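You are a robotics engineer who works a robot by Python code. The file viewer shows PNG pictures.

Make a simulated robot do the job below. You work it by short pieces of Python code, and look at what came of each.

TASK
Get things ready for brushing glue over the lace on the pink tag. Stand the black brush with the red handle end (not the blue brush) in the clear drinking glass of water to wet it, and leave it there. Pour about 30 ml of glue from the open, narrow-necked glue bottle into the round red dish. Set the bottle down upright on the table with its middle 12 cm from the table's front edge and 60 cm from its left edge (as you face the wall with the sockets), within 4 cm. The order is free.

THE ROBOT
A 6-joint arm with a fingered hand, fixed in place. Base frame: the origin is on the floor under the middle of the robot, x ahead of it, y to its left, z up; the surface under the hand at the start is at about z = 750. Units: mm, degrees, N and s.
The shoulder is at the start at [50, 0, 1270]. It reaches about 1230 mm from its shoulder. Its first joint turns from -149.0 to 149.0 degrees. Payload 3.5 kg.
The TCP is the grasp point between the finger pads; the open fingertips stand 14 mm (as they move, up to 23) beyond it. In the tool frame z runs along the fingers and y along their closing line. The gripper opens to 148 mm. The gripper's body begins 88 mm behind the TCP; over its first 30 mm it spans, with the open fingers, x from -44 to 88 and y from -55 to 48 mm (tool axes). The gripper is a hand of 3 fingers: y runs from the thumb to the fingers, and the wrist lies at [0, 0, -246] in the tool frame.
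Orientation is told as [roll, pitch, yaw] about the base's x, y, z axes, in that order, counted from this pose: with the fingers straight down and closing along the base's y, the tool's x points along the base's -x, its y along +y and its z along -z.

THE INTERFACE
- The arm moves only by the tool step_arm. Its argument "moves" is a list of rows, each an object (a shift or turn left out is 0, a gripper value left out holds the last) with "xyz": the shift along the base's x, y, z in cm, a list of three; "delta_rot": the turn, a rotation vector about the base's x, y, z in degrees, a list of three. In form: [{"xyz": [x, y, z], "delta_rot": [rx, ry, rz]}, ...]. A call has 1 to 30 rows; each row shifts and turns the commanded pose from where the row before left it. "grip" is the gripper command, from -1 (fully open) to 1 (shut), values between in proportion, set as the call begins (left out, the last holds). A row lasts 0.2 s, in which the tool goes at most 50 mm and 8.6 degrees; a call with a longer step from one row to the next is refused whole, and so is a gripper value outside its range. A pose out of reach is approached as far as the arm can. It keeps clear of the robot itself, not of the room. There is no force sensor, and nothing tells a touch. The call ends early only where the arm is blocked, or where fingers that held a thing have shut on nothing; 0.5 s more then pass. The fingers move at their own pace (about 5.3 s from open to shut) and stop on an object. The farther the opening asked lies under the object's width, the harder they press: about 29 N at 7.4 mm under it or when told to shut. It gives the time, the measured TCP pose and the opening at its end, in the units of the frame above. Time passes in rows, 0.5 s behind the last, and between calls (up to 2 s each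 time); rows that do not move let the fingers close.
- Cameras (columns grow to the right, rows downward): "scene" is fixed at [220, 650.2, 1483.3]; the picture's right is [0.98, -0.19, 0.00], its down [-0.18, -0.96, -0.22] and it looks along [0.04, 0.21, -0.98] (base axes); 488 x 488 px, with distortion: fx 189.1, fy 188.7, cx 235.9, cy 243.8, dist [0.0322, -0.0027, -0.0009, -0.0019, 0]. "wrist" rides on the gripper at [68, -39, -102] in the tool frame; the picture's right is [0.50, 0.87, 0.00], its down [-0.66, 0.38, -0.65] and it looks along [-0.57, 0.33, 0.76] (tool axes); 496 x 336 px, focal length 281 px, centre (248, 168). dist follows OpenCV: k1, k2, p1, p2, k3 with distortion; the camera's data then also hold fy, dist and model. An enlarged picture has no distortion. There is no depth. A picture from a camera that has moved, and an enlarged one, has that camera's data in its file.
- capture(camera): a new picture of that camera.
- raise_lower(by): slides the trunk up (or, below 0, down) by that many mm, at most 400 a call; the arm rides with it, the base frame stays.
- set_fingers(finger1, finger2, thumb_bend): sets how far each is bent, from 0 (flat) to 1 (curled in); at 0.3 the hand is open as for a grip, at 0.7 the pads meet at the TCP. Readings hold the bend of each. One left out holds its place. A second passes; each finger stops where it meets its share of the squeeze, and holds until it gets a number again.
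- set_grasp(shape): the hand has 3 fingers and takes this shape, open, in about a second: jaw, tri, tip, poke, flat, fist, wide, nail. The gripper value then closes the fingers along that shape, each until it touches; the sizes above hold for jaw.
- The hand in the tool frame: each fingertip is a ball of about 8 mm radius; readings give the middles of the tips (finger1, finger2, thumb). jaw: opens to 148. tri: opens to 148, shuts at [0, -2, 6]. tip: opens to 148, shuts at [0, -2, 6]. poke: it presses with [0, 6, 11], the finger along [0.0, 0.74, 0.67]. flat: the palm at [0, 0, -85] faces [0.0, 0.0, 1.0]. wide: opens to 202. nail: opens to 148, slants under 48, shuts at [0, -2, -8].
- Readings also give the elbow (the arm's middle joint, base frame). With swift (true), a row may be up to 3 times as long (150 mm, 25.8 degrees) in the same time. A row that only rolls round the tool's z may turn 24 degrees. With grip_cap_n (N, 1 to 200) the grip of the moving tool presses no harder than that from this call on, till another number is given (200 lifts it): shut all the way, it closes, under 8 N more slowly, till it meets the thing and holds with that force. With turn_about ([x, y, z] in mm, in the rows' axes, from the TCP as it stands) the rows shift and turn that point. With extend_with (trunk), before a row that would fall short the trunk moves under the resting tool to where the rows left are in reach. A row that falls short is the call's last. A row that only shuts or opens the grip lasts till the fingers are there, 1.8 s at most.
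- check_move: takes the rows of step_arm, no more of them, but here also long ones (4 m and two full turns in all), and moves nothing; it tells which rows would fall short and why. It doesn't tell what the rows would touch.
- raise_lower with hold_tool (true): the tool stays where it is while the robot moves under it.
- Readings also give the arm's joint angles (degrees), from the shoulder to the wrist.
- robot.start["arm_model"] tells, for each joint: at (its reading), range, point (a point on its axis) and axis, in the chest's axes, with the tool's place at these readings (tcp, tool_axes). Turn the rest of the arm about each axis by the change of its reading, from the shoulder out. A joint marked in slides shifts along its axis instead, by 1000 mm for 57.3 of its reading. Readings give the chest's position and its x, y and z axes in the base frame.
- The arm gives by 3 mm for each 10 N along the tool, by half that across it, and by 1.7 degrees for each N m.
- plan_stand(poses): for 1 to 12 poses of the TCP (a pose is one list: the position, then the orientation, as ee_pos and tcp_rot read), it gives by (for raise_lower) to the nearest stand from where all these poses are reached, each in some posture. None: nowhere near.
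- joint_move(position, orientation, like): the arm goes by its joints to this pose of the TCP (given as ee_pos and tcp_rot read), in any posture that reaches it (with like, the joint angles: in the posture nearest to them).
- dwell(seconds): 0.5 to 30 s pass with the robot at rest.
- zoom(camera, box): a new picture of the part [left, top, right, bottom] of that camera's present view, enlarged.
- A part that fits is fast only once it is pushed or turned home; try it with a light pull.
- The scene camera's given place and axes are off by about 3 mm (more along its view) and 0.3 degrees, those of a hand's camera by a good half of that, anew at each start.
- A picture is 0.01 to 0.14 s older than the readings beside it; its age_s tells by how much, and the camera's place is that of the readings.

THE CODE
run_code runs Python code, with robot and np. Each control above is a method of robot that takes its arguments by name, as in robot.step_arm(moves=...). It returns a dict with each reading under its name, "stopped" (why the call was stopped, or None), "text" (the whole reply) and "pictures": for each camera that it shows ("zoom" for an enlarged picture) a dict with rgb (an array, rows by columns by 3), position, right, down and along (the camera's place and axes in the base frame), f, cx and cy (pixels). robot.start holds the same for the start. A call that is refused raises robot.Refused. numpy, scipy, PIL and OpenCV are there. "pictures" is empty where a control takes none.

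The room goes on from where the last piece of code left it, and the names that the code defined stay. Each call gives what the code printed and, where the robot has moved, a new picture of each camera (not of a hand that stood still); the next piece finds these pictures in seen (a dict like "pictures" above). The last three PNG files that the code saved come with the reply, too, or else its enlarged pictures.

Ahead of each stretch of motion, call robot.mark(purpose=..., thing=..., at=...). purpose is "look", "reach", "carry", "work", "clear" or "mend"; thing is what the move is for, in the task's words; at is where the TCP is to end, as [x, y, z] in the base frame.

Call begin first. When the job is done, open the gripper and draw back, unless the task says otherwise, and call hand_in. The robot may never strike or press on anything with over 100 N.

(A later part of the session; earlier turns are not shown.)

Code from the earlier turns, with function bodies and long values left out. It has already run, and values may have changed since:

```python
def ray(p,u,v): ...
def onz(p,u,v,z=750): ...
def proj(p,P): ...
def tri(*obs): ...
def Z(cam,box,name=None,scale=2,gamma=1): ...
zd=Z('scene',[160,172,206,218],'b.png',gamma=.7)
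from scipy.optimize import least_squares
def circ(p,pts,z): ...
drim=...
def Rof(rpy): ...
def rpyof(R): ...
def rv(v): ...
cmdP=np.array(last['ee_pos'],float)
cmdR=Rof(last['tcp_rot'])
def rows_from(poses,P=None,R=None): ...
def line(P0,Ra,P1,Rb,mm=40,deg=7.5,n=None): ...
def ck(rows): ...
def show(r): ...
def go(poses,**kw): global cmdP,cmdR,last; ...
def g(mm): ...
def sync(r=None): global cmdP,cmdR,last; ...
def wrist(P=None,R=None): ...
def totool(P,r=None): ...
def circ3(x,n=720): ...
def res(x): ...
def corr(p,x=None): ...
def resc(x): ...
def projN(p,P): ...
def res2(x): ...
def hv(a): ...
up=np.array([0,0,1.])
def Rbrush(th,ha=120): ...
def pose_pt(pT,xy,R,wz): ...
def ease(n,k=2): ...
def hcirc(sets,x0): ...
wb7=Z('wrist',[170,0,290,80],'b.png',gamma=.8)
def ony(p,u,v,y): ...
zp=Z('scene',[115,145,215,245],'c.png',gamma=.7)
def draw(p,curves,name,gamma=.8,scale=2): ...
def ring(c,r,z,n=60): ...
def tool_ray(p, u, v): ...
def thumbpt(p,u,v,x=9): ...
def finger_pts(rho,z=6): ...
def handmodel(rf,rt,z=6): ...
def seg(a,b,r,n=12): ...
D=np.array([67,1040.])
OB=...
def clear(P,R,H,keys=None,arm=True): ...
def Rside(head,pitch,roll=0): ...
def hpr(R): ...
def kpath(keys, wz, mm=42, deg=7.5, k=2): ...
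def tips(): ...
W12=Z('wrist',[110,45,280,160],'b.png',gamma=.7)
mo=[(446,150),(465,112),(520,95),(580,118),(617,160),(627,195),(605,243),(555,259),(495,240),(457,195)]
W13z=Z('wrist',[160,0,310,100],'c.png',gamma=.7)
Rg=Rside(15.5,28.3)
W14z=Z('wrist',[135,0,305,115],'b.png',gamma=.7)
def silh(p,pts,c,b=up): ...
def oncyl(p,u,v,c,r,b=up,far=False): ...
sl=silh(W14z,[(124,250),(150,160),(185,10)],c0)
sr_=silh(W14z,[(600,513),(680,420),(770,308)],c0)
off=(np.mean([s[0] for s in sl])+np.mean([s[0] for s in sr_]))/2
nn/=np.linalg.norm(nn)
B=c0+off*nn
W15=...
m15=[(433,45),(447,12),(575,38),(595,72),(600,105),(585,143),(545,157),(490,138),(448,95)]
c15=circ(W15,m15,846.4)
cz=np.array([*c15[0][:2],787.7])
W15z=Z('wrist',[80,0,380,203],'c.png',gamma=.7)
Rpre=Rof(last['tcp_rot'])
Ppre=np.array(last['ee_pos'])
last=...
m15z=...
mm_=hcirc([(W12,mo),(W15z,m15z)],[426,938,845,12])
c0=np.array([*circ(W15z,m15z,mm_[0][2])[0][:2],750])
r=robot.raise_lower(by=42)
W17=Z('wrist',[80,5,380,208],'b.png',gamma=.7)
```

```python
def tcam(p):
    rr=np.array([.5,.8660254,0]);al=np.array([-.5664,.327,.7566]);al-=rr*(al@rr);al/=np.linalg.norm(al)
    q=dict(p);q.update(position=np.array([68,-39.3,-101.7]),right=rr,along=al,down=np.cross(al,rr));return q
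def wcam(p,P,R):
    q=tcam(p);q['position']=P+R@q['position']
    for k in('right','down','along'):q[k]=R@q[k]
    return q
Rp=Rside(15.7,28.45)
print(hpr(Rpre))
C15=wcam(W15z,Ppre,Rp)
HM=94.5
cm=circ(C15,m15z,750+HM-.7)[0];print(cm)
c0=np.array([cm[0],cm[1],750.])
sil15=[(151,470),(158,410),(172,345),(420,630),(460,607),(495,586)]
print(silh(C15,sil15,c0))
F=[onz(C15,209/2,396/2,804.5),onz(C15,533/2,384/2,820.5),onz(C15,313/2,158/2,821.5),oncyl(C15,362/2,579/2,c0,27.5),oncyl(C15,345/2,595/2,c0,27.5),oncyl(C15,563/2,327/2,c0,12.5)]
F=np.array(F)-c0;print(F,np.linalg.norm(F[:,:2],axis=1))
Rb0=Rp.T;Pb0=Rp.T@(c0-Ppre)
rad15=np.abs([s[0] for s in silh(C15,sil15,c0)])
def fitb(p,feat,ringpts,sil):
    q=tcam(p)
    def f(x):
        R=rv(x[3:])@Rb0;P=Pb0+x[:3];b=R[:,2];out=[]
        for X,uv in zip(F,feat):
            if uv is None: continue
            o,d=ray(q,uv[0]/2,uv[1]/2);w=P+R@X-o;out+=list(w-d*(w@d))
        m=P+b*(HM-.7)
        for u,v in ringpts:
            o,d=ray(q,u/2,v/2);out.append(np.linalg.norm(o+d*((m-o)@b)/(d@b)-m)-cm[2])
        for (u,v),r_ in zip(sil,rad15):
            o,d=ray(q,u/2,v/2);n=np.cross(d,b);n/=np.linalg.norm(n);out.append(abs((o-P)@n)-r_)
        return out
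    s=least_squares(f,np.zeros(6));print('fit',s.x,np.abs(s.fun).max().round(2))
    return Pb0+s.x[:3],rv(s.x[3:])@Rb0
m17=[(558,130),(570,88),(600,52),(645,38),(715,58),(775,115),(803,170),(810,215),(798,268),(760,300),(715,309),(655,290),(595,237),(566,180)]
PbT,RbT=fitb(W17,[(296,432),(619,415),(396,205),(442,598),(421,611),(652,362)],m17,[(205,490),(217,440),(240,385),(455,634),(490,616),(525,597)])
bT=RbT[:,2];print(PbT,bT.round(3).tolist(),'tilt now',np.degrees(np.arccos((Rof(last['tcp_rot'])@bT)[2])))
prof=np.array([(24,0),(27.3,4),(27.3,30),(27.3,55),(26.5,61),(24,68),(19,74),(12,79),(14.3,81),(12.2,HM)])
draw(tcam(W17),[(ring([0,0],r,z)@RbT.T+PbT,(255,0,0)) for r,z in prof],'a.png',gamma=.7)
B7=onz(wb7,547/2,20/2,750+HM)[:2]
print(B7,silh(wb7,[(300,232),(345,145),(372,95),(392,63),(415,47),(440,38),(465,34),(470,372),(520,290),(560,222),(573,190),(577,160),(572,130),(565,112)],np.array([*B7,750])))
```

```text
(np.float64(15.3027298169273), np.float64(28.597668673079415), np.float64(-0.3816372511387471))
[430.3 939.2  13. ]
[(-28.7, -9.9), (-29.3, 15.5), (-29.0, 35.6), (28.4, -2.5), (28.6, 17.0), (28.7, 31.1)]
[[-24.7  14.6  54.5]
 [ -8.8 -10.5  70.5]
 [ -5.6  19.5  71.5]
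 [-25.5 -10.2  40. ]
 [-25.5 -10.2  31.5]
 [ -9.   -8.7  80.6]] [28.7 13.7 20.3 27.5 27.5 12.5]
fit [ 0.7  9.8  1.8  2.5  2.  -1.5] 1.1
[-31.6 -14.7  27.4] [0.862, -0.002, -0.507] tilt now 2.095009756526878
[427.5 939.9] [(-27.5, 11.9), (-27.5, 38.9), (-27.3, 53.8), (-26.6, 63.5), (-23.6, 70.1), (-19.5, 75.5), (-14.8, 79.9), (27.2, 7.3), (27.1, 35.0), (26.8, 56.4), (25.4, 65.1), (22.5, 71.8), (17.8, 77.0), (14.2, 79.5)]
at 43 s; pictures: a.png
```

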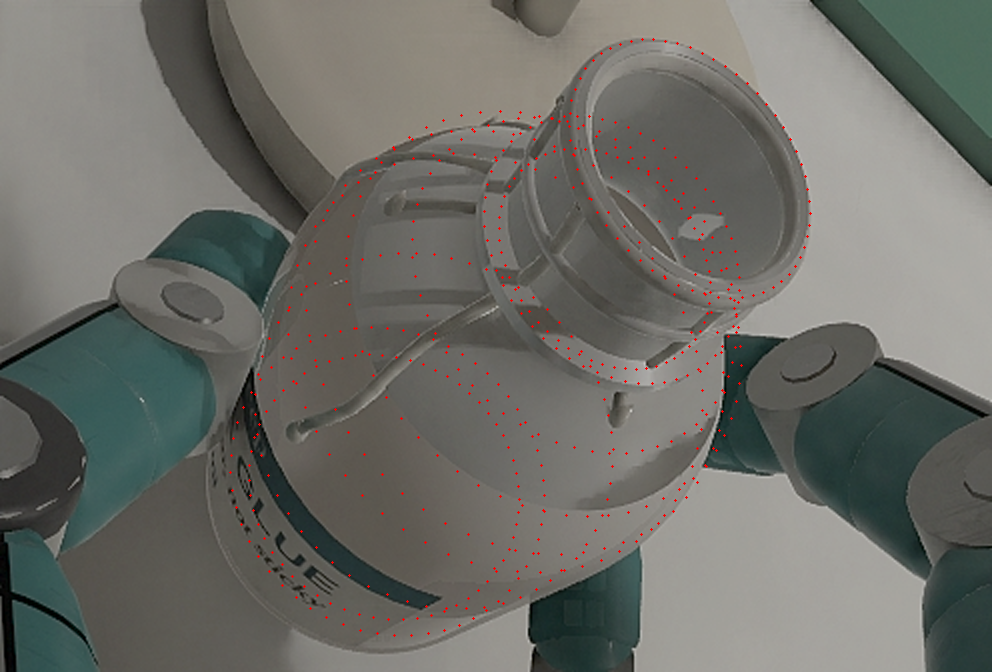

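```python
HM=95.5
pz=np.array([0,1.5,4,54,59,64,70.5,76,79.7,80.5]);pr=np.array([23,26,27.25,27.25,26.9,26,23.2,18.8,14.4,12])
best=None
for zm in np.arange(843,849,.1):
    cm=circ(C15,m15z,zm-.7)[0];c0=np.array([cm[0],cm[1],zm-HM]);rr_=np.mean(np.abs([s[0] for s in silh(C15,sil15,c0)]))
    if best is None or abs(rr_-27.3)<best[0]:best=(abs(rr_-27.3),zm,cm,c0)
_,zm,cm,c0=best;print(best)
def onprof(p,u,v,c,off=0,b=up):
    o,d=ray(p,u/2,v/2);X=o+np.outer(np.arange(40,300,.05),d);h=(X-c)@b;r=np.linalg.norm(X-c-np.outer(h,b),axis=1)
    i=np.argmax((r<np.interp(h,pz,pr)+off)&(h<80.5)&(h>0));return X[i]
F=np.array([onprof(C15,209,396,c0,.7),onprof(C15,533,384,c0,.9),onprof(C15,313,158,c0,.9),onprof(C15,362,579,c0,.2),onprof(C15,345,595,c0,.2),oncyl(C15,563/2,327/2,c0,11.7)])-c0;print(F)
Pb0=Rp.T@(c0-Ppre)
def sr2(p,pts,c,b=up):
    out=[]
    for u,v in pts:
        o,d=ray(p,u/2,v/2);n=np.cross(d,b);n/=np.linalg.norm(n);out.append(abs((o-c)@n))
    return np.array(out)
rad15=sr2(C15,sil15,c0);print(rad15)
f17=[(296,432),(619,415),(396,205),(442,598),(421,611),(652,362)];s17=[(205,490),(217,440),(240,385),(455,634),(490,616),(525,597)]
PbT,RbT=fitb(W17,f17,m17,[])
bT=RbT[:,2];print(PbT,bT.round(3).tolist(),'tilt now',(Rof(last['tcp_rot'])@bT).round(3).tolist())
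draw(tcam(W17),[(ring([0,0],r,z,90)@RbT.T+PbT,(255,0,0)) for r,z in [(27.25,4),(27.25,20),(27.4,46),(14.2,81.5),(12.3,HM-.7)]]+[(F@RbT.T+PbT,(0,255,0))],'a.png',gamma=.7)
draw(C15,[(ring(c0,r,z+c0[2],90),(255,0,0)) for r,z in [(27.25,4),(27.25,20),(27.4,46),(14.2,81.5),(12.3,HM-.7)]]+[(ring(c0,26.3,30.5+c0[2],90),(0,255,0))],'b.png',gamma=.7)
iz=np.array([1.5,4.5,54,59,64,70,75.3,78.8,80.5,HM]);ir=np.array([24,26.3,26.3,25.9,25,22.3,18.1,13.7,10,10])
hs=np.arange(1.5,HM,.1)+.05;rs_=np.interp(hs,iz,ir)
def vol_below(t,lev):
    # lev: height of surface over the base centre
    t=np.radians(t);d=np.clip((lev-hs*np.cos(t))/max(np.sin(t),1e-6)/rs_,-1,1)
    return (rs_**2*(np.pi-np.arccos(d)+d*np.sqrt(1-d*d))).sum()*.1/1000
def keep(t):
    a=np.radians(t);return vol_below(t,max(HM*np.cos(a),80.5*np.cos(a))-10*np.sin(a))
def keep_lip(t):
    a=np.radians(t);return vol_below(t,HM*np.cos(a)-10*np.sin(a))
print('V0',vol_below(0,30.5),'cap',vol_below(0,HM))
print([(t,round(keep(t),1),round(keep_lip(t),1)) for t in range(78,100,2)])
```

```text
(np.float64(3.552713678800501e-15), np.float64(847.300000000001), array([427. , 939. ,  12.4]), array([427. , 939. , 751.8]))
[[-24.   13.6  58.8]
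 [-13.   -9.3  79.1]
 [ -7.4  17.7  76.4]
 [-25.8  -9.4  47.9]
 [-25.8  -9.4  40.1]
 [ -8.3  -8.3  82. ]]
[27.2 27.8 27.5 26.9 27.2 27.2]
fit [ 0.4  8.7  1.   2.2  1.5 -1. ] 0.6
[-31.8 -16.5  22.9] [0.867, 0.003, -0.499] tilt now [-0.026, -0.004, 1.0]
V0 62.46374804417891 cap 160.04409373914712
[(78, np.float64(85.5), np.float64(85.5)), (80, np.float64(77.6), np.float64(77.6)), (82, np.float64(69.8), np.float64(69.8)), (84, np.float64(62.0), np.float64(62.0)), (86, np.float64(54.3), np.float64(54.3)), (88, np.float64(46.8), np.float64(46.8)), (90, np.float64(39.6), np.float64(39.6)), (92, np.float64(34.5), np.float64(32.7)), (94, np.float64(29.6), np.float64(26.1)), (96, np.float64(24.9), np.float64(19.9)), (98, np.float64(20.5), np.float64(14.4))]
at 43 s; pictures: a.png, b.png
```

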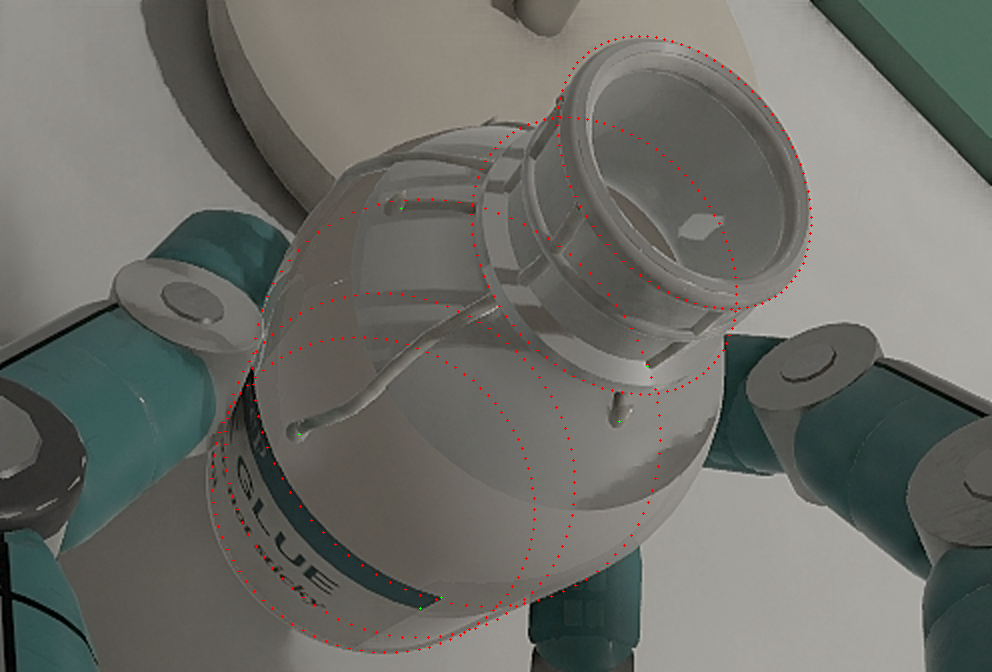

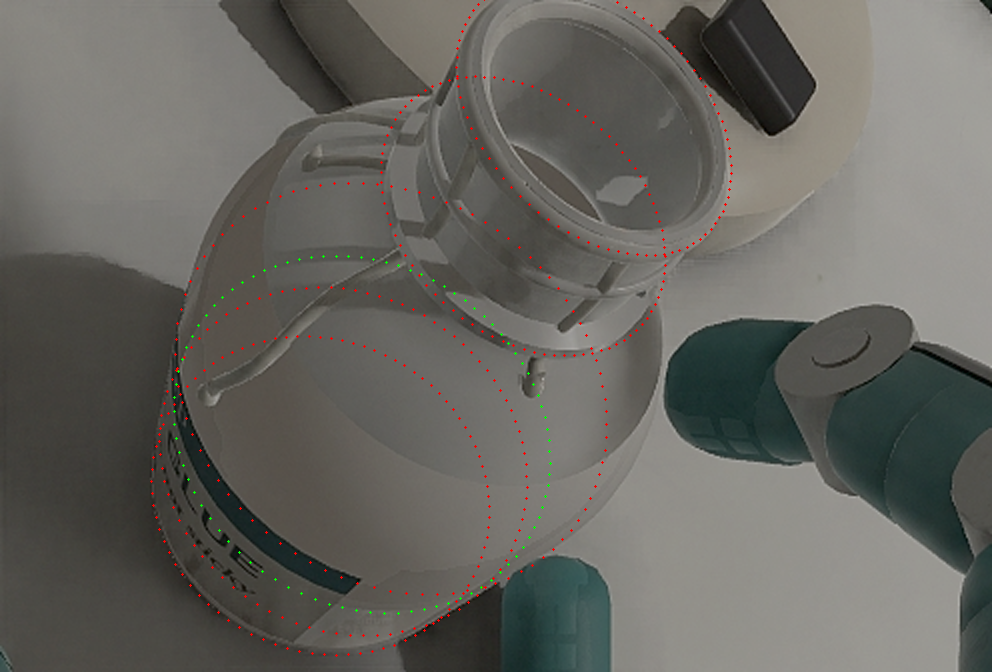

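```python
bT=np.array([.868,.002,-.497]);bT/=np.linalg.norm(bT)
mouthT=PbT+HM*bT;midT=PbT+38*bT
Bs=np.vstack([ring([0,0],r,z,24) for r,z in [(25,0),(27.3,4),(27.3,20),(27.3,40),(27.3,56),(25,67),(19,76),(14,81),(12.3,HM)]])@RbT.T+PbT
HB=np.c_[Bs,np.zeros(len(Bs))];HH=handmodel(22,48,8)
def tilt(R): return np.degrees(np.arccos((R@bT)[2]))
from scipy.optimize import brentq
def Rpour(t,bh,p=28.5):
    ro=brentq(lambda a:tilt(Rside(0,p,a))-t,5,170);b=Rside(0,p,ro)@bT
    return Rside(bh-np.degrees(np.arctan2(b[1],b[0])),p,ro)
def lipT(R):
    gT=-R[2];q=gT-bT*(gT@bT);return mouthT+11*q/np.linalg.norm(q)
wz=wrist()[2];print(wz)
for bh in (40,45,50,55):
    R=Rpour(94,bh);P,R=pose_pt(lipT(R),D-3*hv(bh)[:2],R,wz)
    print(bh,np.array(hpr(R)),P,wrist(P,R),round(np.linalg.norm(wrist(P,R)[:2]-[50,0])),'lip',P+R@lipT(R),clear(P,R,HH,['dish','plug','lamp']),clear(P,R,HB,['dish','plug'],arm=False))
bh=46
R=Rpour(94,bh);P,R=pose_pt(lipT(R),D-3*hv(bh)[:2],R,wz)
lp=P+R@lipT(R)
draw(wcam(seen['wrist'],P,R),[(ring(D,44.6,790,200),(255,0,0)),(ring(D,37,757,200),(0,255,0)),(np.array(seg(lp,[lp[0],lp[1],757],0,60))[:,:3],(255,255,0))],'a.png')
R=Rpour(78,bh);P,R=pose_pt(lipT(R),D-3*hv(bh)[:2],R,wz);we=wrist(P,R);he=hpr(R);print(we,he)
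w0=wrist();h0=hpr(cmdR)
keys=[[w0[0],w0[1],*h0],[185,790,50,28.5,0],[165,750,90,28.5,5],[185,790,128,28.5,40],[we[0],we[1],*he]]
path=kpath(keys,wz,mm=28,deg=6.9,k=3);print(len(path))
for P,R in path: print(P+R@midT,round(tilt(R)),clear(P,R,HH,['dish','plug','lamp']),clear(P,R,HB,['dish','plug','lampbase'],arm=False))
print(ck(rows_from(path[:30])))
```

```text
949.3921503938071
40 [167.2  28.5 113.6] [ 29.9 992.  832. ] [240.7 944.1 949.4] 963 lip [  64.7 1038.1  827.9] {'table': 49, 'wall': 2, 'lamp': 95, 'dish': 10, 'plug': 25} {'table': 65, 'wall': 33, 'dish': 25, 'plug': 35}
45 [172.2  28.5 113.6] [ 34.2 988.9 832. ] [248.4 959.6 949.4] 980 lip [  64.9 1037.9  827.9] {'table': 49, 'wall': -5, 'lamp': 91, 'dish': 10, 'plug': 30} {'table': 65, 'wall': 34, 'dish': 25, 'plug': 40}
50 [177.2  28.5 113.6] [ 38.8 986.2 832. ] [254.7 975.7 949.4] 997 lip [  65.1 1037.7  827.9] {'table': 49, 'wall': -12, 'lamp': 89, 'dish': 10, 'plug': 35} {'table': 65, 'wall': 35, 'dish': 25, 'plug': 44}
55 [-177.8   28.5  113.6] [ 43.6 984.  832. ] [259.6 992.3 949.4] 1014 lip [  65.3 1037.5  827.9] {'table': 49, 'wall': -18, 'lamp': 88, 'dish': 10, 'plug': 41} {'table': 65, 'wall': 36, 'dish': 25, 'plug': 47}
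[242.  929.7 949.4] (np.float64(163.55708734425292), np.float64(28.499999999999996), np.float64(92.06106566708887))
27
[426.1 933.1 831.3] 1 {'table': 47, 'wall': 101, 'lamp': 57, 'dish': 195, 'plug': 240} {'table': 43, 'wall': 121, 'lampbase': 41, 'dish': 303, 'plug': 420}
[416.6 937.2 831.3] 1 {'table': 47, 'wall': 98, 'lamp': 59, 'dish': 197, 'plug': 242} {'table': 43, 'wall': 117, 'lampbase': 48, 'dish': 293, 'plug': 410}
[401.3 943.3 831.2] 1 {'table': 47, 'wall': 95, 'lamp': 63, 'dish': 201, 'plug': 245} {'table': 43, 'wall': 110, 'lampbase': 60, 'dish': 277, 'plug': 393}
[379.3 951.  831.1] 1 {'table': 47, 'wall': 91, 'lamp': 70, 'dish': 205, 'plug': 249} {'table': 43, 'wall': 102, 'lampbase': 80, 'dish': 253, 'plug': 370}
[355.6 958.3 831.1] 1 {'table': 47, 'wall': 87, 'lamp': 79, 'dish': 191, 'plug': 254} {'table': 42, 'wall': 95, 'lampbase': 102, 'dish': 228, 'plug': 346}
[330.8 965.1 831.1] 1 {'table': 47, 'wall': 83, 'lamp': 89, 'dish': 168, 'plug': 258} {'table': 42, 'wall': 88, 'lampbase': 126, 'dish': 203, 'plug': 320}
[305.  971.2 831.1] 1 {'table': 47, 'wall': 79, 'lamp': 100, 'dish': 147, 'plug': 250} {'table': 42, 'wall': 82, 'lampbase': 151, 'dish': 176, 'plug': 294}
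[277.4 975.  831.2] 1 {'table': 47, 'wall': 78, 'lamp': 112, 'dish': 127, 'plug': 227} {'table': 43, 'wall': 78, 'lampbase': 179, 'dish': 148, 'plug': 267}
[249.2 976.2 831.3] 2 {'table': 47, 'wall': 80, 'lamp': 123, 'dish': 106, 'plug': 206} {'table': 43, 'wall': 77, 'lampbase': 207, 'dish': 121, 'plug': 240}
[221.1 975.8 831.5] 2 {'table': 46, 'wall': 83, 'lamp': 129, 'dish': 86, 'plug': 186} {'table': 43, 'wall': 77, 'lampbase': 235, 'dish': 95, 'plug': 213}
[193.1 974.2 831.8] 3 {'table': 46, 'wall': 88, 'lamp': 132, 'dish': 70, 'plug': 168} {'table': 43, 'wall': 79, 'lampbase': 263, 'dish': 69, 'plug': 188}
[165.3 972.1 832.1] 4 {'table': 46, 'wall': 91, 'lamp': 134, 'dish': 54, 'plug': 148} {'table': 42, 'wall': 81, 'lampbase': 291, 'dish': 47, 'plug': 164}
[137.7 970.3 832.6] 5 {'table': 45, 'wall': 90, 'lamp': 134, 'dish': 46, 'plug': 131} {'table': 42, 'wall': 83, 'lampbase': 320, 'dish': 28, 'plug': 141}
[111.4 969.2 833.7] 9 {'table': 45, 'wall': 88, 'lamp': 132, 'dish': 45, 'plug': 115} {'table': 42, 'wall': 85, 'lampbase': 348, 'dish': 15, 'plug': 120}
[ 89.4 968.  835.1] 15 {'table': 44, 'wall': 87, 'lamp': 129, 'dish': 39, 'plug': 102} {'table': 42, 'wall': 85, 'lampbase': 369, 'dish': 10, 'plug': 104}
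[ 71.2 966.4 836.7] 20 {'table': 43, 'wall': 87, 'lamp': 126, 'dish': 32, 'plug': 92} {'table': 42, 'wall': 86, 'lampbase': 385, 'dish': 12, 'plug': 91}
[ 55.7 964.3 838.2] 26 {'table': 43, 'wall': 88, 'lamp': 123, 'dish': 31, 'plug': 86} {'table': 43, 'wall': 87, 'lampbase': 399, 'dish': 18, 'plug': 82}
[ 42.2 961.5 839.6] 32 {'table': 43, 'wall': 89, 'lamp': 120, 'dish': 35, 'plug': 83} {'table': 44, 'wall': 89, 'lampbase': 411, 'dish': 28, 'plug': 75}
[ 30.6 958.5 840.8] 38 {'table': 44, 'wall': 89, 'lamp': 117, 'dish': 38, 'plug': 82} {'table': 46, 'wall': 90, 'lampbase': 421, 'dish': 39, 'plug': 71}
[ 22.  957.7 841.9] 44 {'table': 45, 'wall': 88, 'lamp': 113, 'dish': 38, 'plug': 80} {'table': 47, 'wall': 89, 'lampbase': 429, 'dish': 46, 'plug': 66}
[ 16.6 959.4 842.9] 51 {'table': 47, 'wall': 86, 'lamp': 110, 'dish': 36, 'plug': 76} {'table': 49, 'wall': 85, 'lampbase': 432, 'dish': 47, 'plug': 61}
[ 14.1 963.5 843.6] 57 {'table': 49, 'wall': 81, 'lamp': 105, 'dish': 33, 'plug': 70} {'table': 52, 'wall': 77, 'lampbase': 433, 'dish': 46, 'plug': 56}
[ 14.2 970.  844.2] 63 {'table': 51, 'wall': 71, 'lamp': 101, 'dish': 28, 'plug': 62} {'table': 54, 'wall': 67, 'lampbase': 431, 'dish': 42, 'plug': 50}
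[ 16.8 978.8 844.5] 69 {'table': 54, 'wall': 50, 'lamp': 98, 'dish': 23, 'plug': 52} {'table': 57, 'wall': 56, 'lampbase': 428, 'dish': 37, 'plug': 45}
[ 20.  986.7 844.5] 74 {'table': 57, 'wall': 33, 'lamp': 94, 'dish': 21, 'plug': 44} {'table': 59, 'wall': 46, 'lampbase': 425, 'dish': 34, 'plug': 41}
[ 22.7 992.6 844.5] 77 {'table': 59, 'wall': 22, 'lamp': 92, 'dish': 20, 'plug': 39} {'table': 60, 'wall': 40, 'lampbase': 423, 'dish': 32, 'plug': 39}
[ 24.3 995.7 844.5] 78 {'table': 58, 'wall': 16, 'lamp': 92, 'dish': 19, 'plug': 37} {'table': 61, 'wall': 36, 'lampbase': 421, 'dish': 31, 'plug': 38}
every row is in reach
at 43 s; pictures: scene, wrist, a.png
```

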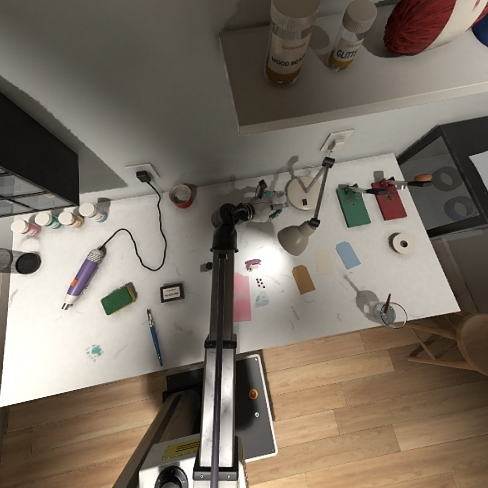

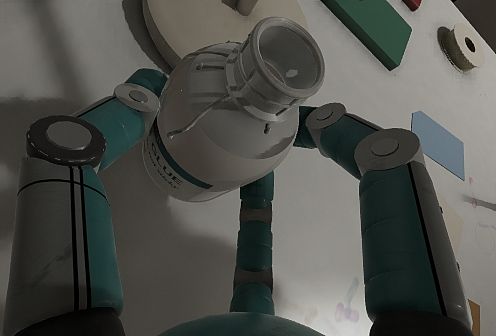

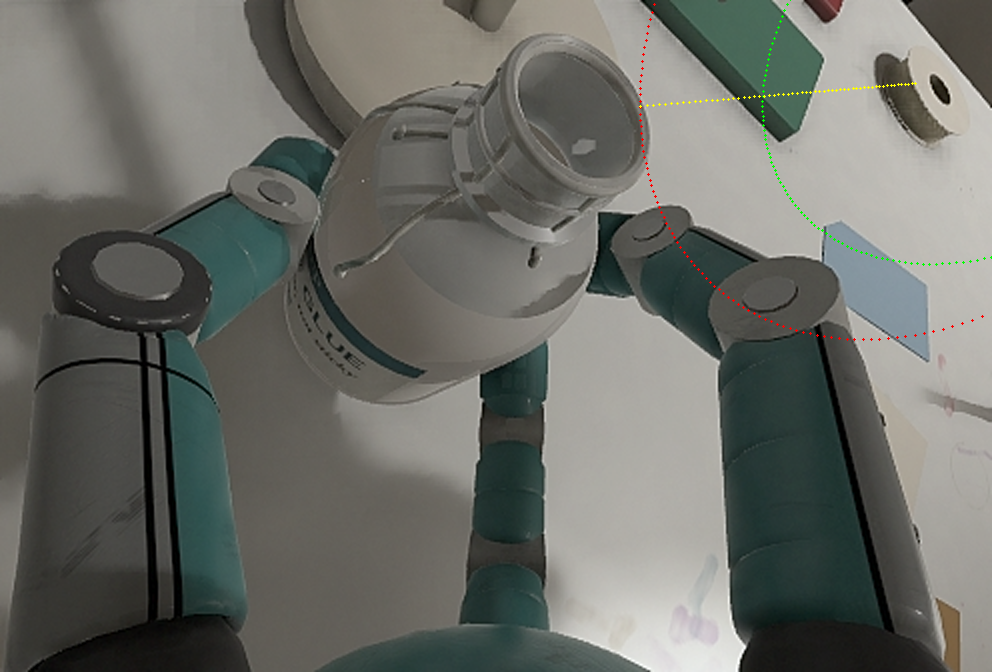

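```python
q=tcam(W17)
cam=np.array([[*(q['position']+a*12.5*q['right']+b*12.5*q['down']-c*q['along']),0] for a in(-1,1) for b in(-1,1) for c in(-1,27)])
print(cam.max(0),cam.min(0))
HH=np.vstack([handmodel(22,48,8)[:-2],cam])
cp=corr(zp)
for y in (1040,1050): print('plug',y,[ony(cp,u/2,v/2,y) for u,v in((213,312),(300,297),(350,355),(265,367))])
print('cord',ony(cp,325/2,370/2,1060),onz(cp,435/2,520/2,753),onz(cp,417/2,585/2,753),onz(cp,435/2,700/2,753))
for bh in (20,25,30,35):
  for dy in (-8,-12):
    R=Rpour(96,bh);P,R=pose_pt(lipT(R),D+[2,dy],R,wz)
    print(bh,dy,np.array(hpr(R)),clear(P,R,HH,['dish','plug']),clear(P,R,HB,['dish','plug'],arm=False))
```

```text
[ 97.7 -23.4 -92.8   0. ] [  53.   -63.7 -130.3    0. ]
plug 1040 [array([ -28.7, 1040. ,  938.2]), array([  -0.2, 1040. ,  938.5]), array([   0.6, 1040. ,  902.8]), array([ -28.1, 1040. ,  904. ])]
plug 1050 [array([ -35. , 1050. ,  924.2]), array([  -5.8, 1050. ,  924.5]), array([  -5. , 1050. ,  887.9]), array([ -34.4, 1050. ,  889.2])]
cord [ -22.6 1060.   866.4] [ -27.  1056.2  753. ] [ -37.4 1028.   753. ] [-35.  975.4 753. ]
20 -8 [148.7  28.5 116.5] {'table': 48, 'wall': 38, 'dish': 8, 'plug': 15} {'table': 64, 'wall': 35, 'dish': 24, 'plug': 20}
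20 -12 [148.7  28.5 116.5] {'table': 48, 'wall': 42, 'dish': 8, 'plug': 18} {'table': 64, 'wall': 39, 'dish': 24, 'plug': 24}
25 -8 [153.7  28.5 116.5] {'table': 48, 'wall': 31, 'dish': 8, 'plug': 19} {'table': 64, 'wall': 38, 'dish': 24, 'plug': 26}
25 -12 [153.7  28.5 116.5] {'table': 48, 'wall': 35, 'dish': 8, 'plug': 21} {'table': 64, 'wall': 42, 'dish': 24, 'plug': 29}
30 -8 [158.7  28.5 116.5] {'table': 48, 'wall': 24, 'dish': 8, 'plug': 23} {'table': 64, 'wall': 38, 'dish': 24, 'plug': 32}
30 -12 [158.7  28.5 116.5] {'table': 48, 'wall': 28, 'dish': 8, 'plug': 25} {'table': 64, 'wall': 42, 'dish': 24, 'plug': 35}
35 -8 [163.7  28.5 116.5] {'table': 48, 'wall': 17, 'dish': 8, 'plug': 27} {'table': 64, 'wall': 38, 'dish': 24, 'plug': 38}
35 -12 [163.7  28.5 116.5] {'table': 48, 'wall': 21, 'dish': 8, 'plug': 30} {'table': 64, 'wall': 42, 'dish': 24, 'plug': 41}
at 43 s; pictures: none, as the robot has not moved
```

```python
bh=30
OB['plug']=np.array(seg([-20,1062,890],[-20,1062,920],26,3)+seg([-23,1058,865],[-28,1052,752],4,20))
R=Rpour(68,bh+10);P,R=pose_pt(lipT(R),D+[-2,-24],R,wz);we=wrist(P,R);he=hpr(R);print(we,he)
keys=[[w0[0],w0[1],*h0],[187,780,50,28.5,0],[172,735,90,28.5,8],[185,775,122,28.5,40],[we[0],we[1],*he]]
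path=kpath(keys,wz,mm=26,deg=6.5,k=3);print(len(path))
for P,R in path[10:]: print(P+R@midT,round(tilt(R)),clear(P,R,HH,['dish','plug','lamp']),clear(P,R,HB,['dish','plug'],arm=False))
c=ck(rows_from(path[:30]));print(c)
ok=min(min(list(clear(P,R,HH).values())+list(clear(P,R,HB,arm=False).values())) for P,R in path);print(ok)
if c.startswith('every') and ok>=15 and len(path)<=30:
    robot.mark(purpose='carry',thing='open, narrow-necked glue bottle',at=[float(x) for x in path[-1][0]])
    r=go(path)
    W18=Z('wrist',[0,0,496,336],'b.png',gamma=.6)
    W18z=Z('wrist',[80,5,380,208],'c.png',gamma=.6)
    S18=Z('scene',[125,135,245,255],'a.png',gamma=.7)
```

```text
[224.5 877.4 949.4] (np.float64(152.98221139907287), np.float64(28.5), np.float64(79.48037083609309))
26
[213.3 961.3 832. ] 4 {'table': 46, 'wall': 99, 'lamp': 125, 'dish': 89, 'plug': 184} {'table': 42, 'wall': 91, 'dish': 93, 'plug': 205}
[187.5 959.  832.5] 5 {'table': 46, 'wall': 104, 'lamp': 127, 'dish': 74, 'plug': 166} {'table': 42, 'wall': 94, 'dish': 72, 'plug': 184}
[161.9 956.7 833. ] 7 {'table': 45, 'wall': 106, 'lamp': 128, 'dish': 63, 'plug': 150} {'table': 42, 'wall': 96, 'dish': 53, 'plug': 163}
[136.5 955.9 833.8] 10 {'table': 44, 'wall': 104, 'lamp': 127, 'dish': 56, 'plug': 135} {'table': 42, 'wall': 97, 'dish': 37, 'plug': 142}
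[113.8 956.8 835.1] 14 {'table': 44, 'wall': 101, 'lamp': 125, 'dish': 56, 'plug': 119} {'table': 42, 'wall': 97, 'dish': 25, 'plug': 125}
[ 95.2 958.2 836.6] 20 {'table': 43, 'wall': 98, 'lamp': 123, 'dish': 49, 'plug': 107} {'table': 42, 'wall': 95, 'dish': 20, 'plug': 110}
[ 79.1 959.4 838. ] 26 {'table': 43, 'wall': 96, 'lamp': 120, 'dish': 41, 'plug': 96} {'table': 43, 'wall': 93, 'dish': 19, 'plug': 98}
[ 64.4 960.  839.4] 31 {'table': 43, 'wall': 94, 'lamp': 118, 'dish': 38, 'plug': 89} {'table': 44, 'wall': 91, 'dish': 22, 'plug': 88}
[ 50.5 959.4 840.6] 37 {'table': 43, 'wall': 94, 'lamp': 115, 'dish': 39, 'plug': 83} {'table': 45, 'wall': 91, 'dish': 29, 'plug': 79}
[ 39.1 959.7 841.6] 43 {'table': 44, 'wall': 91, 'lamp': 113, 'dish': 37, 'plug': 79} {'table': 47, 'wall': 89, 'dish': 36, 'plug': 72}
[ 30.6 961.6 842.5] 48 {'table': 46, 'wall': 88, 'lamp': 110, 'dish': 34, 'plug': 74} {'table': 49, 'wall': 86, 'dish': 41, 'plug': 65}
[ 24.8 964.9 843.3] 54 {'table': 48, 'wall': 83, 'lamp': 107, 'dish': 32, 'plug': 69} {'table': 51, 'wall': 80, 'dish': 41, 'plug': 59}
[ 21.6 969.6 843.9] 60 {'table': 50, 'wall': 78, 'lamp': 103, 'dish': 29, 'plug': 62} {'table': 53, 'wall': 72, 'dish': 40, 'plug': 53}
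[ 20.7 974.  844.2] 64 {'table': 52, 'wall': 73, 'lamp': 100, 'dish': 27, 'plug': 57} {'table': 55, 'wall': 65, 'dish': 39, 'plug': 50}
[ 20.8 977.3 844.4] 67 {'table': 53, 'wall': 64, 'lamp': 98, 'dish': 25, 'plug': 53} {'table': 56, 'wall': 60, 'dish': 38, 'plug': 47}
[ 21.  979.1 844.4] 68 {'table': 54, 'wall': 59, 'lamp': 97, 'dish': 24, 'plug': 51} {'table': 56, 'wall': 58, 'dish': 37, 'plug': 46}
every row is in reach
19
{'stopped': None, 'time_s': 49.0, 'ee_pos': [31.9, 975.4, 831.3], 'tcp_rot': [-61.2, 8.9, -112.0], 'finger_gap': 49.3, 'shape': 'fingers', 'bend': [0.62, 0.62, 0.56], 'fingertips': [[17.1, 13.8, 7.4], [-16.2, 14.5, 7.6], [-0.4, -47.6, 11.0]], 'joint angles': [-78.7, 0.0, 13.2, 12.9, 60.7, -76.3, 87.3], 'elbow': [202.8, 779.3, 951.2], "joints allow a turn about the tool's z of": [80.0, -260.0], 'trunk travel left (down, up)': [-465.0, 505.0], 'chest position': [0.4, 0.3, 949.1]}
err [-0.  -0.2 -0.7] [-0.3  0.2 -0. ]
at 51 s; pictures: scene, wrist, b.png, c.png, a.png
```

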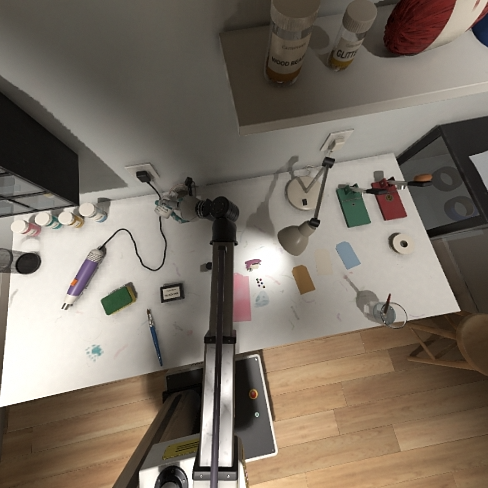

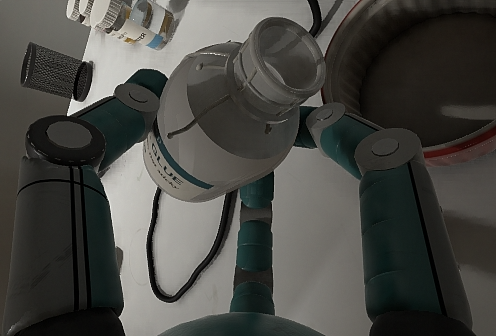

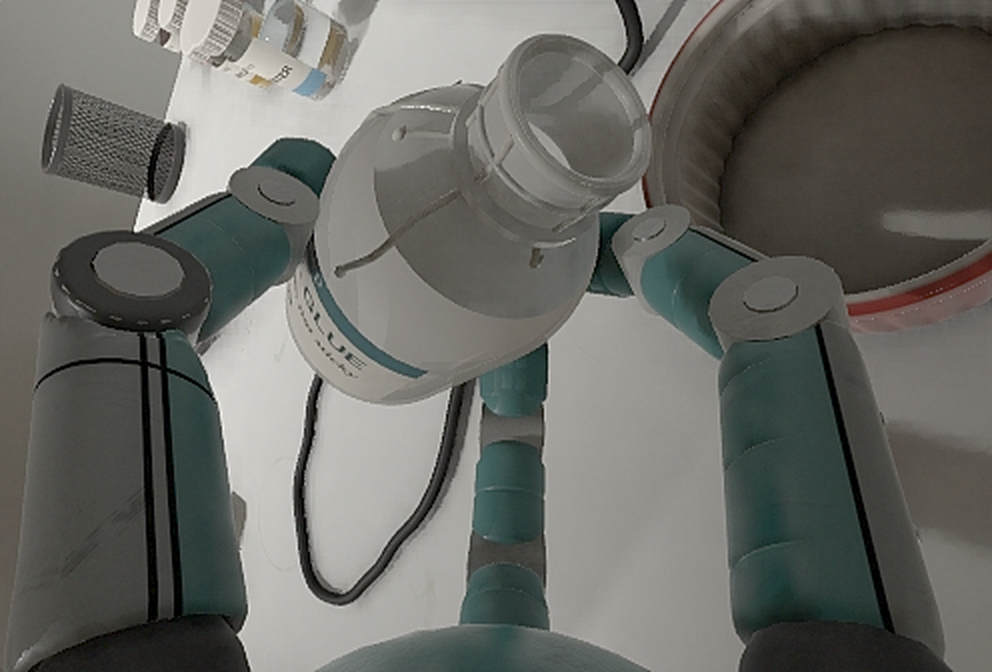

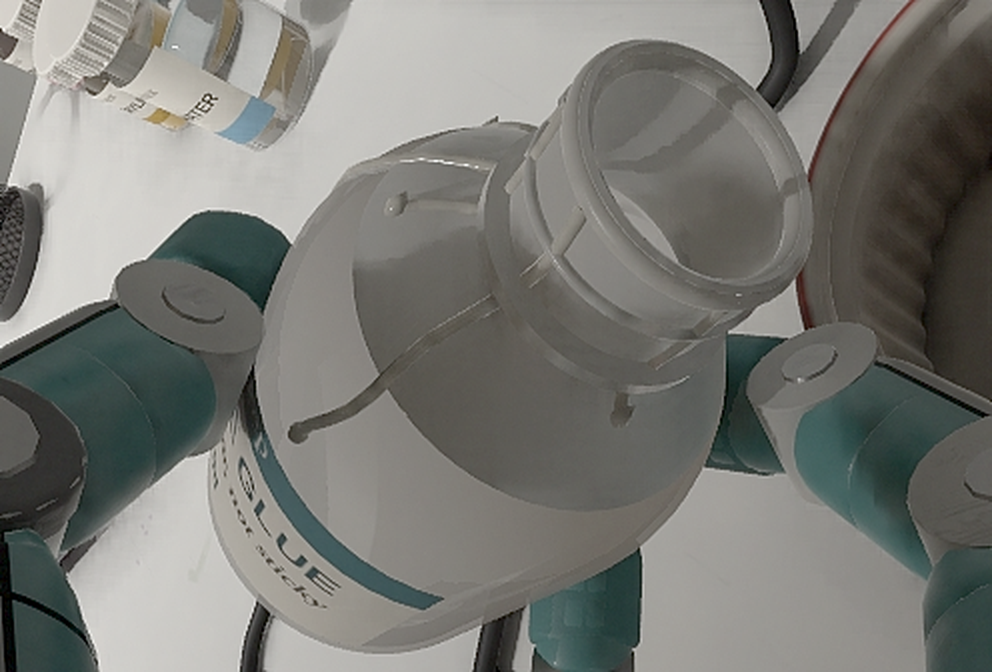

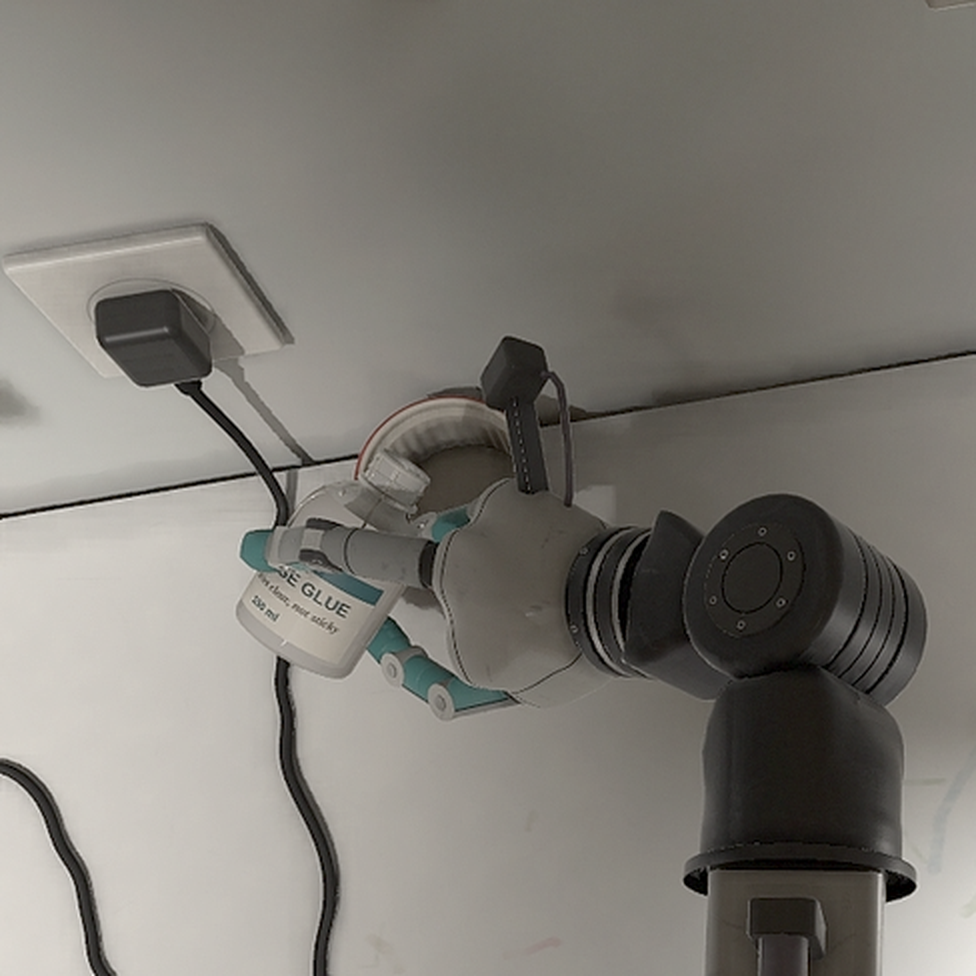

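```python
W18d=Z('wrist',[256,0,496,163],'b.png',gamma=.5)
dr=[(720,0),(685,45),(658,92),(643,195),(850,306),(900,299),(950,282),(988,262)]
print(hcirc([(W18,dr),(corr(zd),drim)],[67,1040,790,44.6]))
for z in(786,790,794):print(z,circ(W18,dr,z))
df=[(720,200),(730,145),(765,95),(815,57),(880,33),(940,26),(988,30)]
dfs=[(290,580),(300,510),(328,458),(375,415),(440,390),(510,382),(575,395),(625,425)]
print(hcirc([(W18,df),(corr(zd),dfs)],[67,1040,755,37]))
for z in(752,755,758):print(z,circ(W18,df,z),circ(corr(zd),dfs,z))
print('mouth',cmdP+cmdR@mouthT,proj(corr(S18),cmdP+cmdR@mouthT)*2)
draw(corr(S18),[(cam[:,:3]@cmdR.T+cmdP,(255,0,0)),(Bs@cmdR.T+cmdP,(0,255,0))],'a.png')
```

```text
(array([  64. , 1041.1,  789.6,   44.4]), np.float64(3.1))
786 (array([  60.9, 1043.9,   45.6]), np.float64(0.8))
790 (array([  62.6, 1042.6,   44.2]), np.float64(0.8))
794 (array([  64.3, 1041.2,   42.9]), np.float64(0.8))
(array([  65.9, 1039.2,  758.6,   37.1]), np.float64(2.3))
752 (array([  63. , 1042.6,   38.5]), np.float64(0.6)) (array([  65.7, 1039.8,   38.6]), np.float64(0.5))
755 (array([  64. , 1041.9,   37.8]), np.float64(0.6)) (array([  66.3, 1038.2,   38.4]), np.float64(0.5))
758 (array([  65. , 1041.1,   37.1]), np.float64(0.6)) (array([  66.9, 1036.6,   38.3]), np.float64(0.5))
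mouth [  61.8 1013.4  866. ] [394.5 452.6]
at 51 s; pictures: b.png, a.png
```

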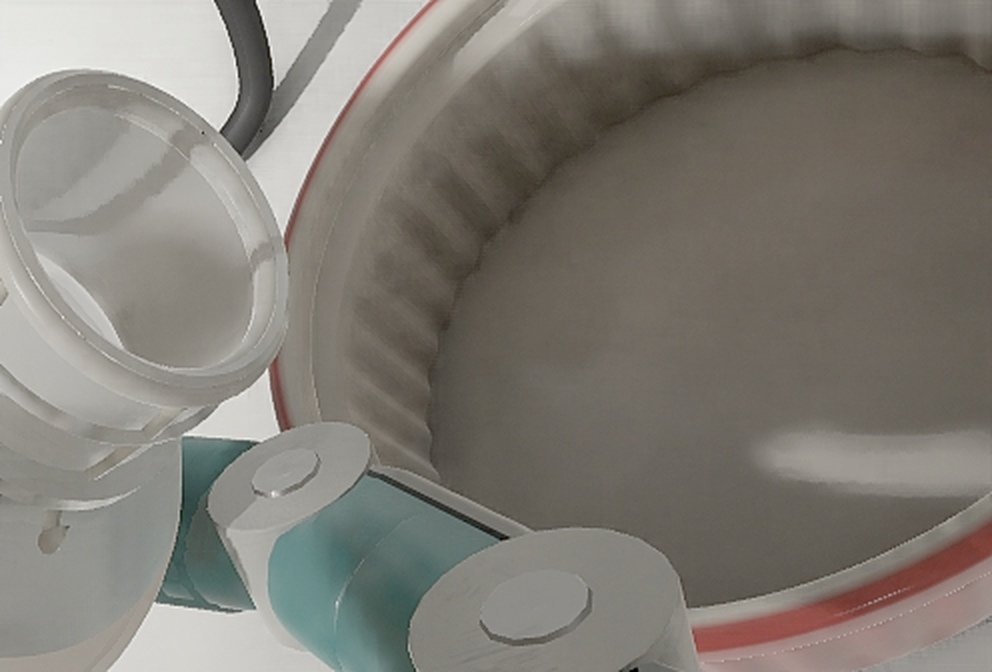

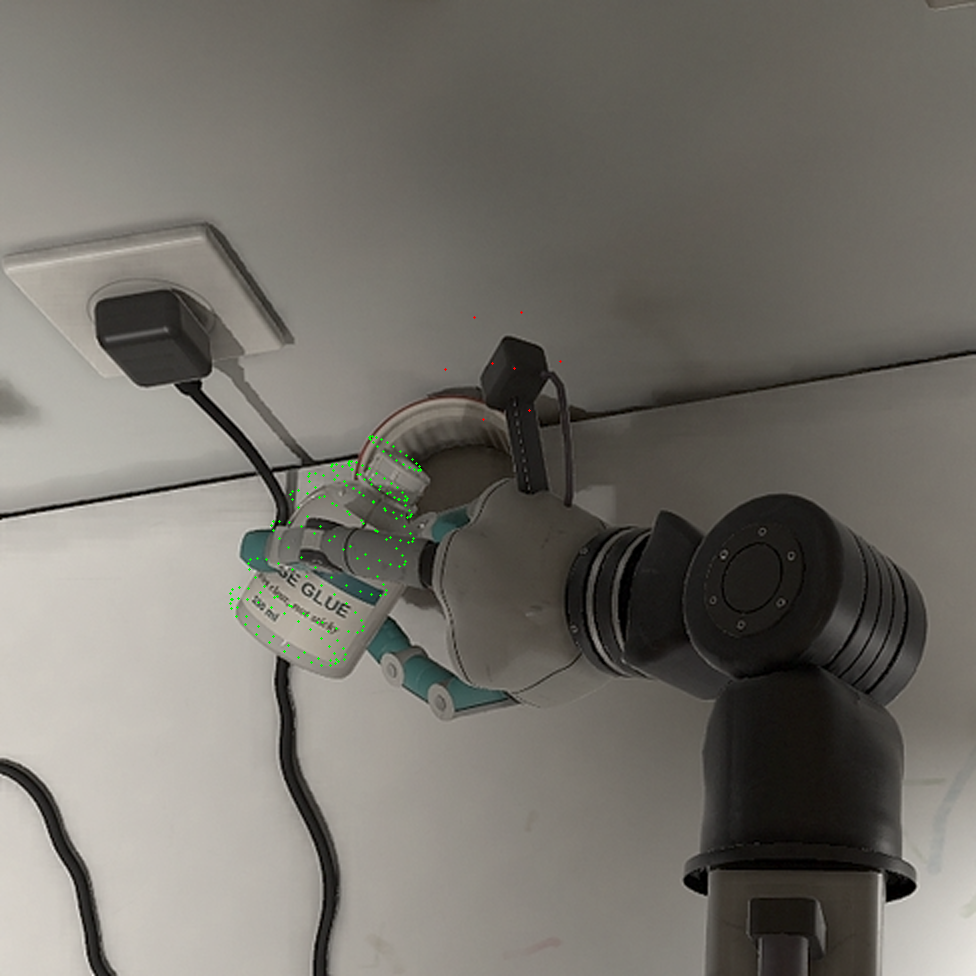

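```python
D=np.array([63,1043.]);OB['dish']=np.array([[*p,3] for z in(787,770) for p in ring(D,42,z,40)])
aim=np.array([63.5,1038.]);bh=32
def ppose(t,xy=None,h=None):
    R=Rpour(t,bh if h is None else h);return pose_pt(lipT(R),aim if xy is None else xy,R,wz)
l0=(cmdP+cmdR@lipT(cmdR))[:2]
path=[ppose(68+12*s,l0+(aim-l0)*s,40+(bh-40)*s) for s in (.15,.4,.65,.87,1)]+[ppose(t) for t in (82,83.5,85,86.5,88,89)]
print(clear(*ppose(96),HH,['dish','plug']),clear(*path[4],HH,['dish','plug']))
robot.mark(purpose='work',thing='pour glue from the bottle into the round red dish',at=[float(x) for x in path[-1][0]])
r=go(path)
def look():
    global Wd,Wz
    Wd=Z('wrist',[256,0,496,163],'b.png',gamma=.5)
    Wz=Z('wrist',[80,5,380,208],'c.png',gamma=.6)
    print('tilt',tilt(Rof(last['tcp_rot'])))
look()
```

```text
{'table': 48, 'wall': 15, 'dish': 9, 'plug': 14} {'table': 56, 'wall': 35, 'dish': 18, 'plug': 17}
{'stopped': None, 'time_s': 53.7, 'ee_pos': [22.9, 998.8, 832.1], 'tcp_rot': [-60.3, -14.8, -122.3], 'finger_gap': 49.5, 'shape': 'fingers', 'bend': [0.62, 0.62, 0.56], 'fingertips': [[17.1, 13.8, 7.4], [-16.2, 14.5, 7.6], [-0.4, -47.6, 11.0]], 'joint angles': [-79.5, 0.0, 14.0, 13.8, 60.6, -78.1, 113.4], 'elbow': [202.4, 811.9, 953.5], "joints allow a turn about the tool's z of": [50.0, -280.0], 'trunk travel left (down, up)': [-465.0, 505.0], 'chest position': [-0.7, 1.2, 951.4]}
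err [0.8 1.1 0.1] [-0.3  0.   0.1]
tilt 89.15980158276074
at 55 s; pictures: scene, wrist, b.png, c.png
```

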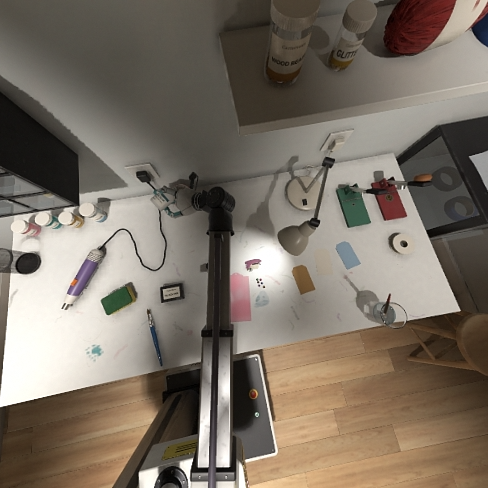

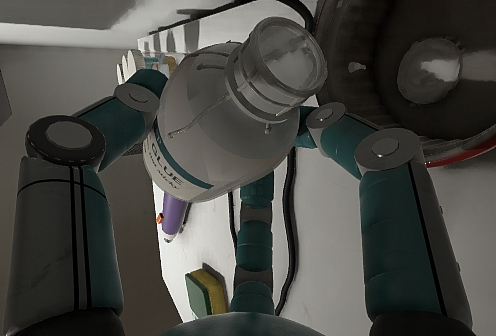

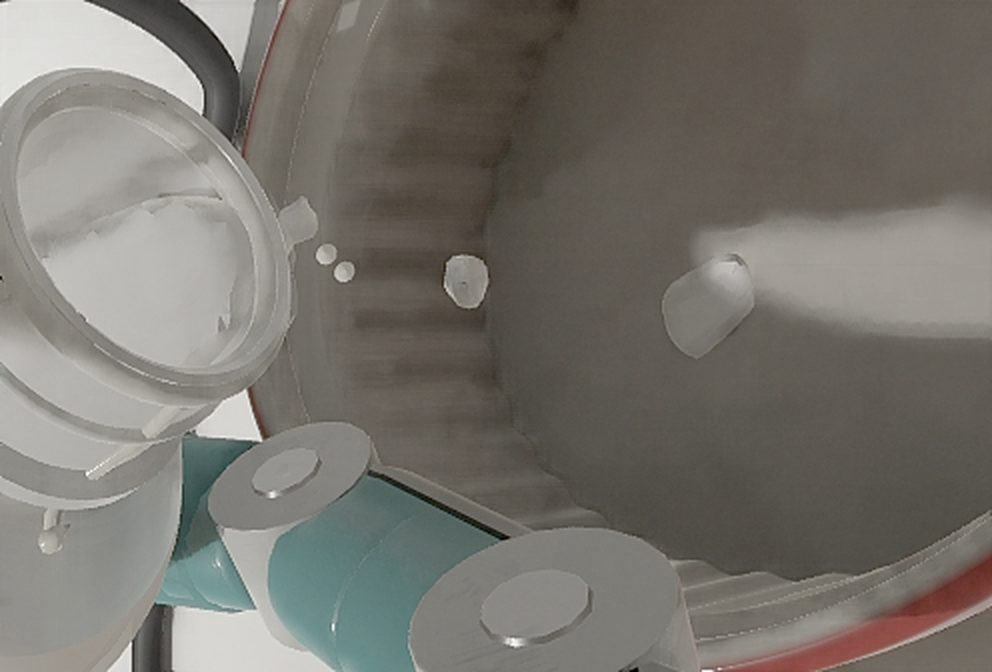

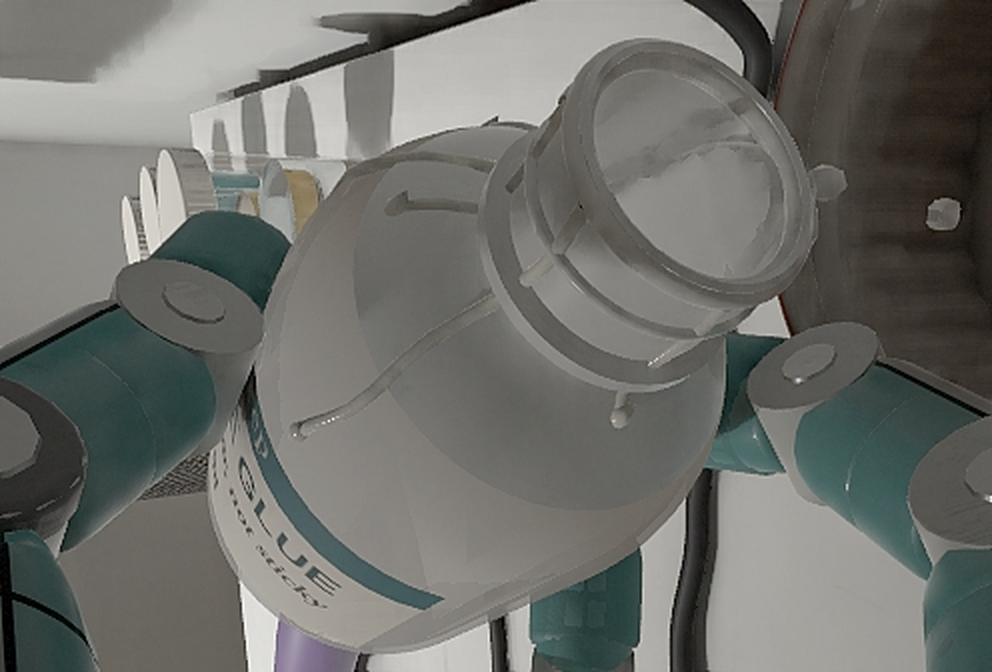

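```python
Wd0=Wd
r=go([ppose(t) for t in (90,91,92,93)])
Wd1=Z('wrist',[256,0,496,163],'a.png',gamma=.5)
r=robot.dwell(seconds=4);last=r;print(r['time_s'])
look()
```

```text
{'stopped': None, 'time_s': 59.2, 'ee_pos': [22.9, 998.2, 831.4], 'tcp_rot': [-59.3, -19.8, -122.6], 'finger_gap': 49.5, 'shape': 'fingers', 'bend': [0.62, 0.62, 0.56], 'fingertips': [[17.1, 13.8, 7.4], [-16.2, 14.5, 7.6], [-0.4, -47.6, 11.0]], 'joint angles': [-79.3, 0.0, 14.3, 14.1, 60.9, -80.7, 117.8], 'elbow': [203.4, 820.7, 952.0], "joints allow a turn about the tool's z of": [50.0, -290.0], 'trunk travel left (down, up)': [-465.0, 505.0], 'chest position': [-0.7, 1.1, 951.3]}
err [ 0.4  0.9 -0.6] [-0.5 -0.   0. ]
64.3
tilt 93.26138633076617
at 66 s; pictures: scene, wrist, a.png, b.png, c.png
```

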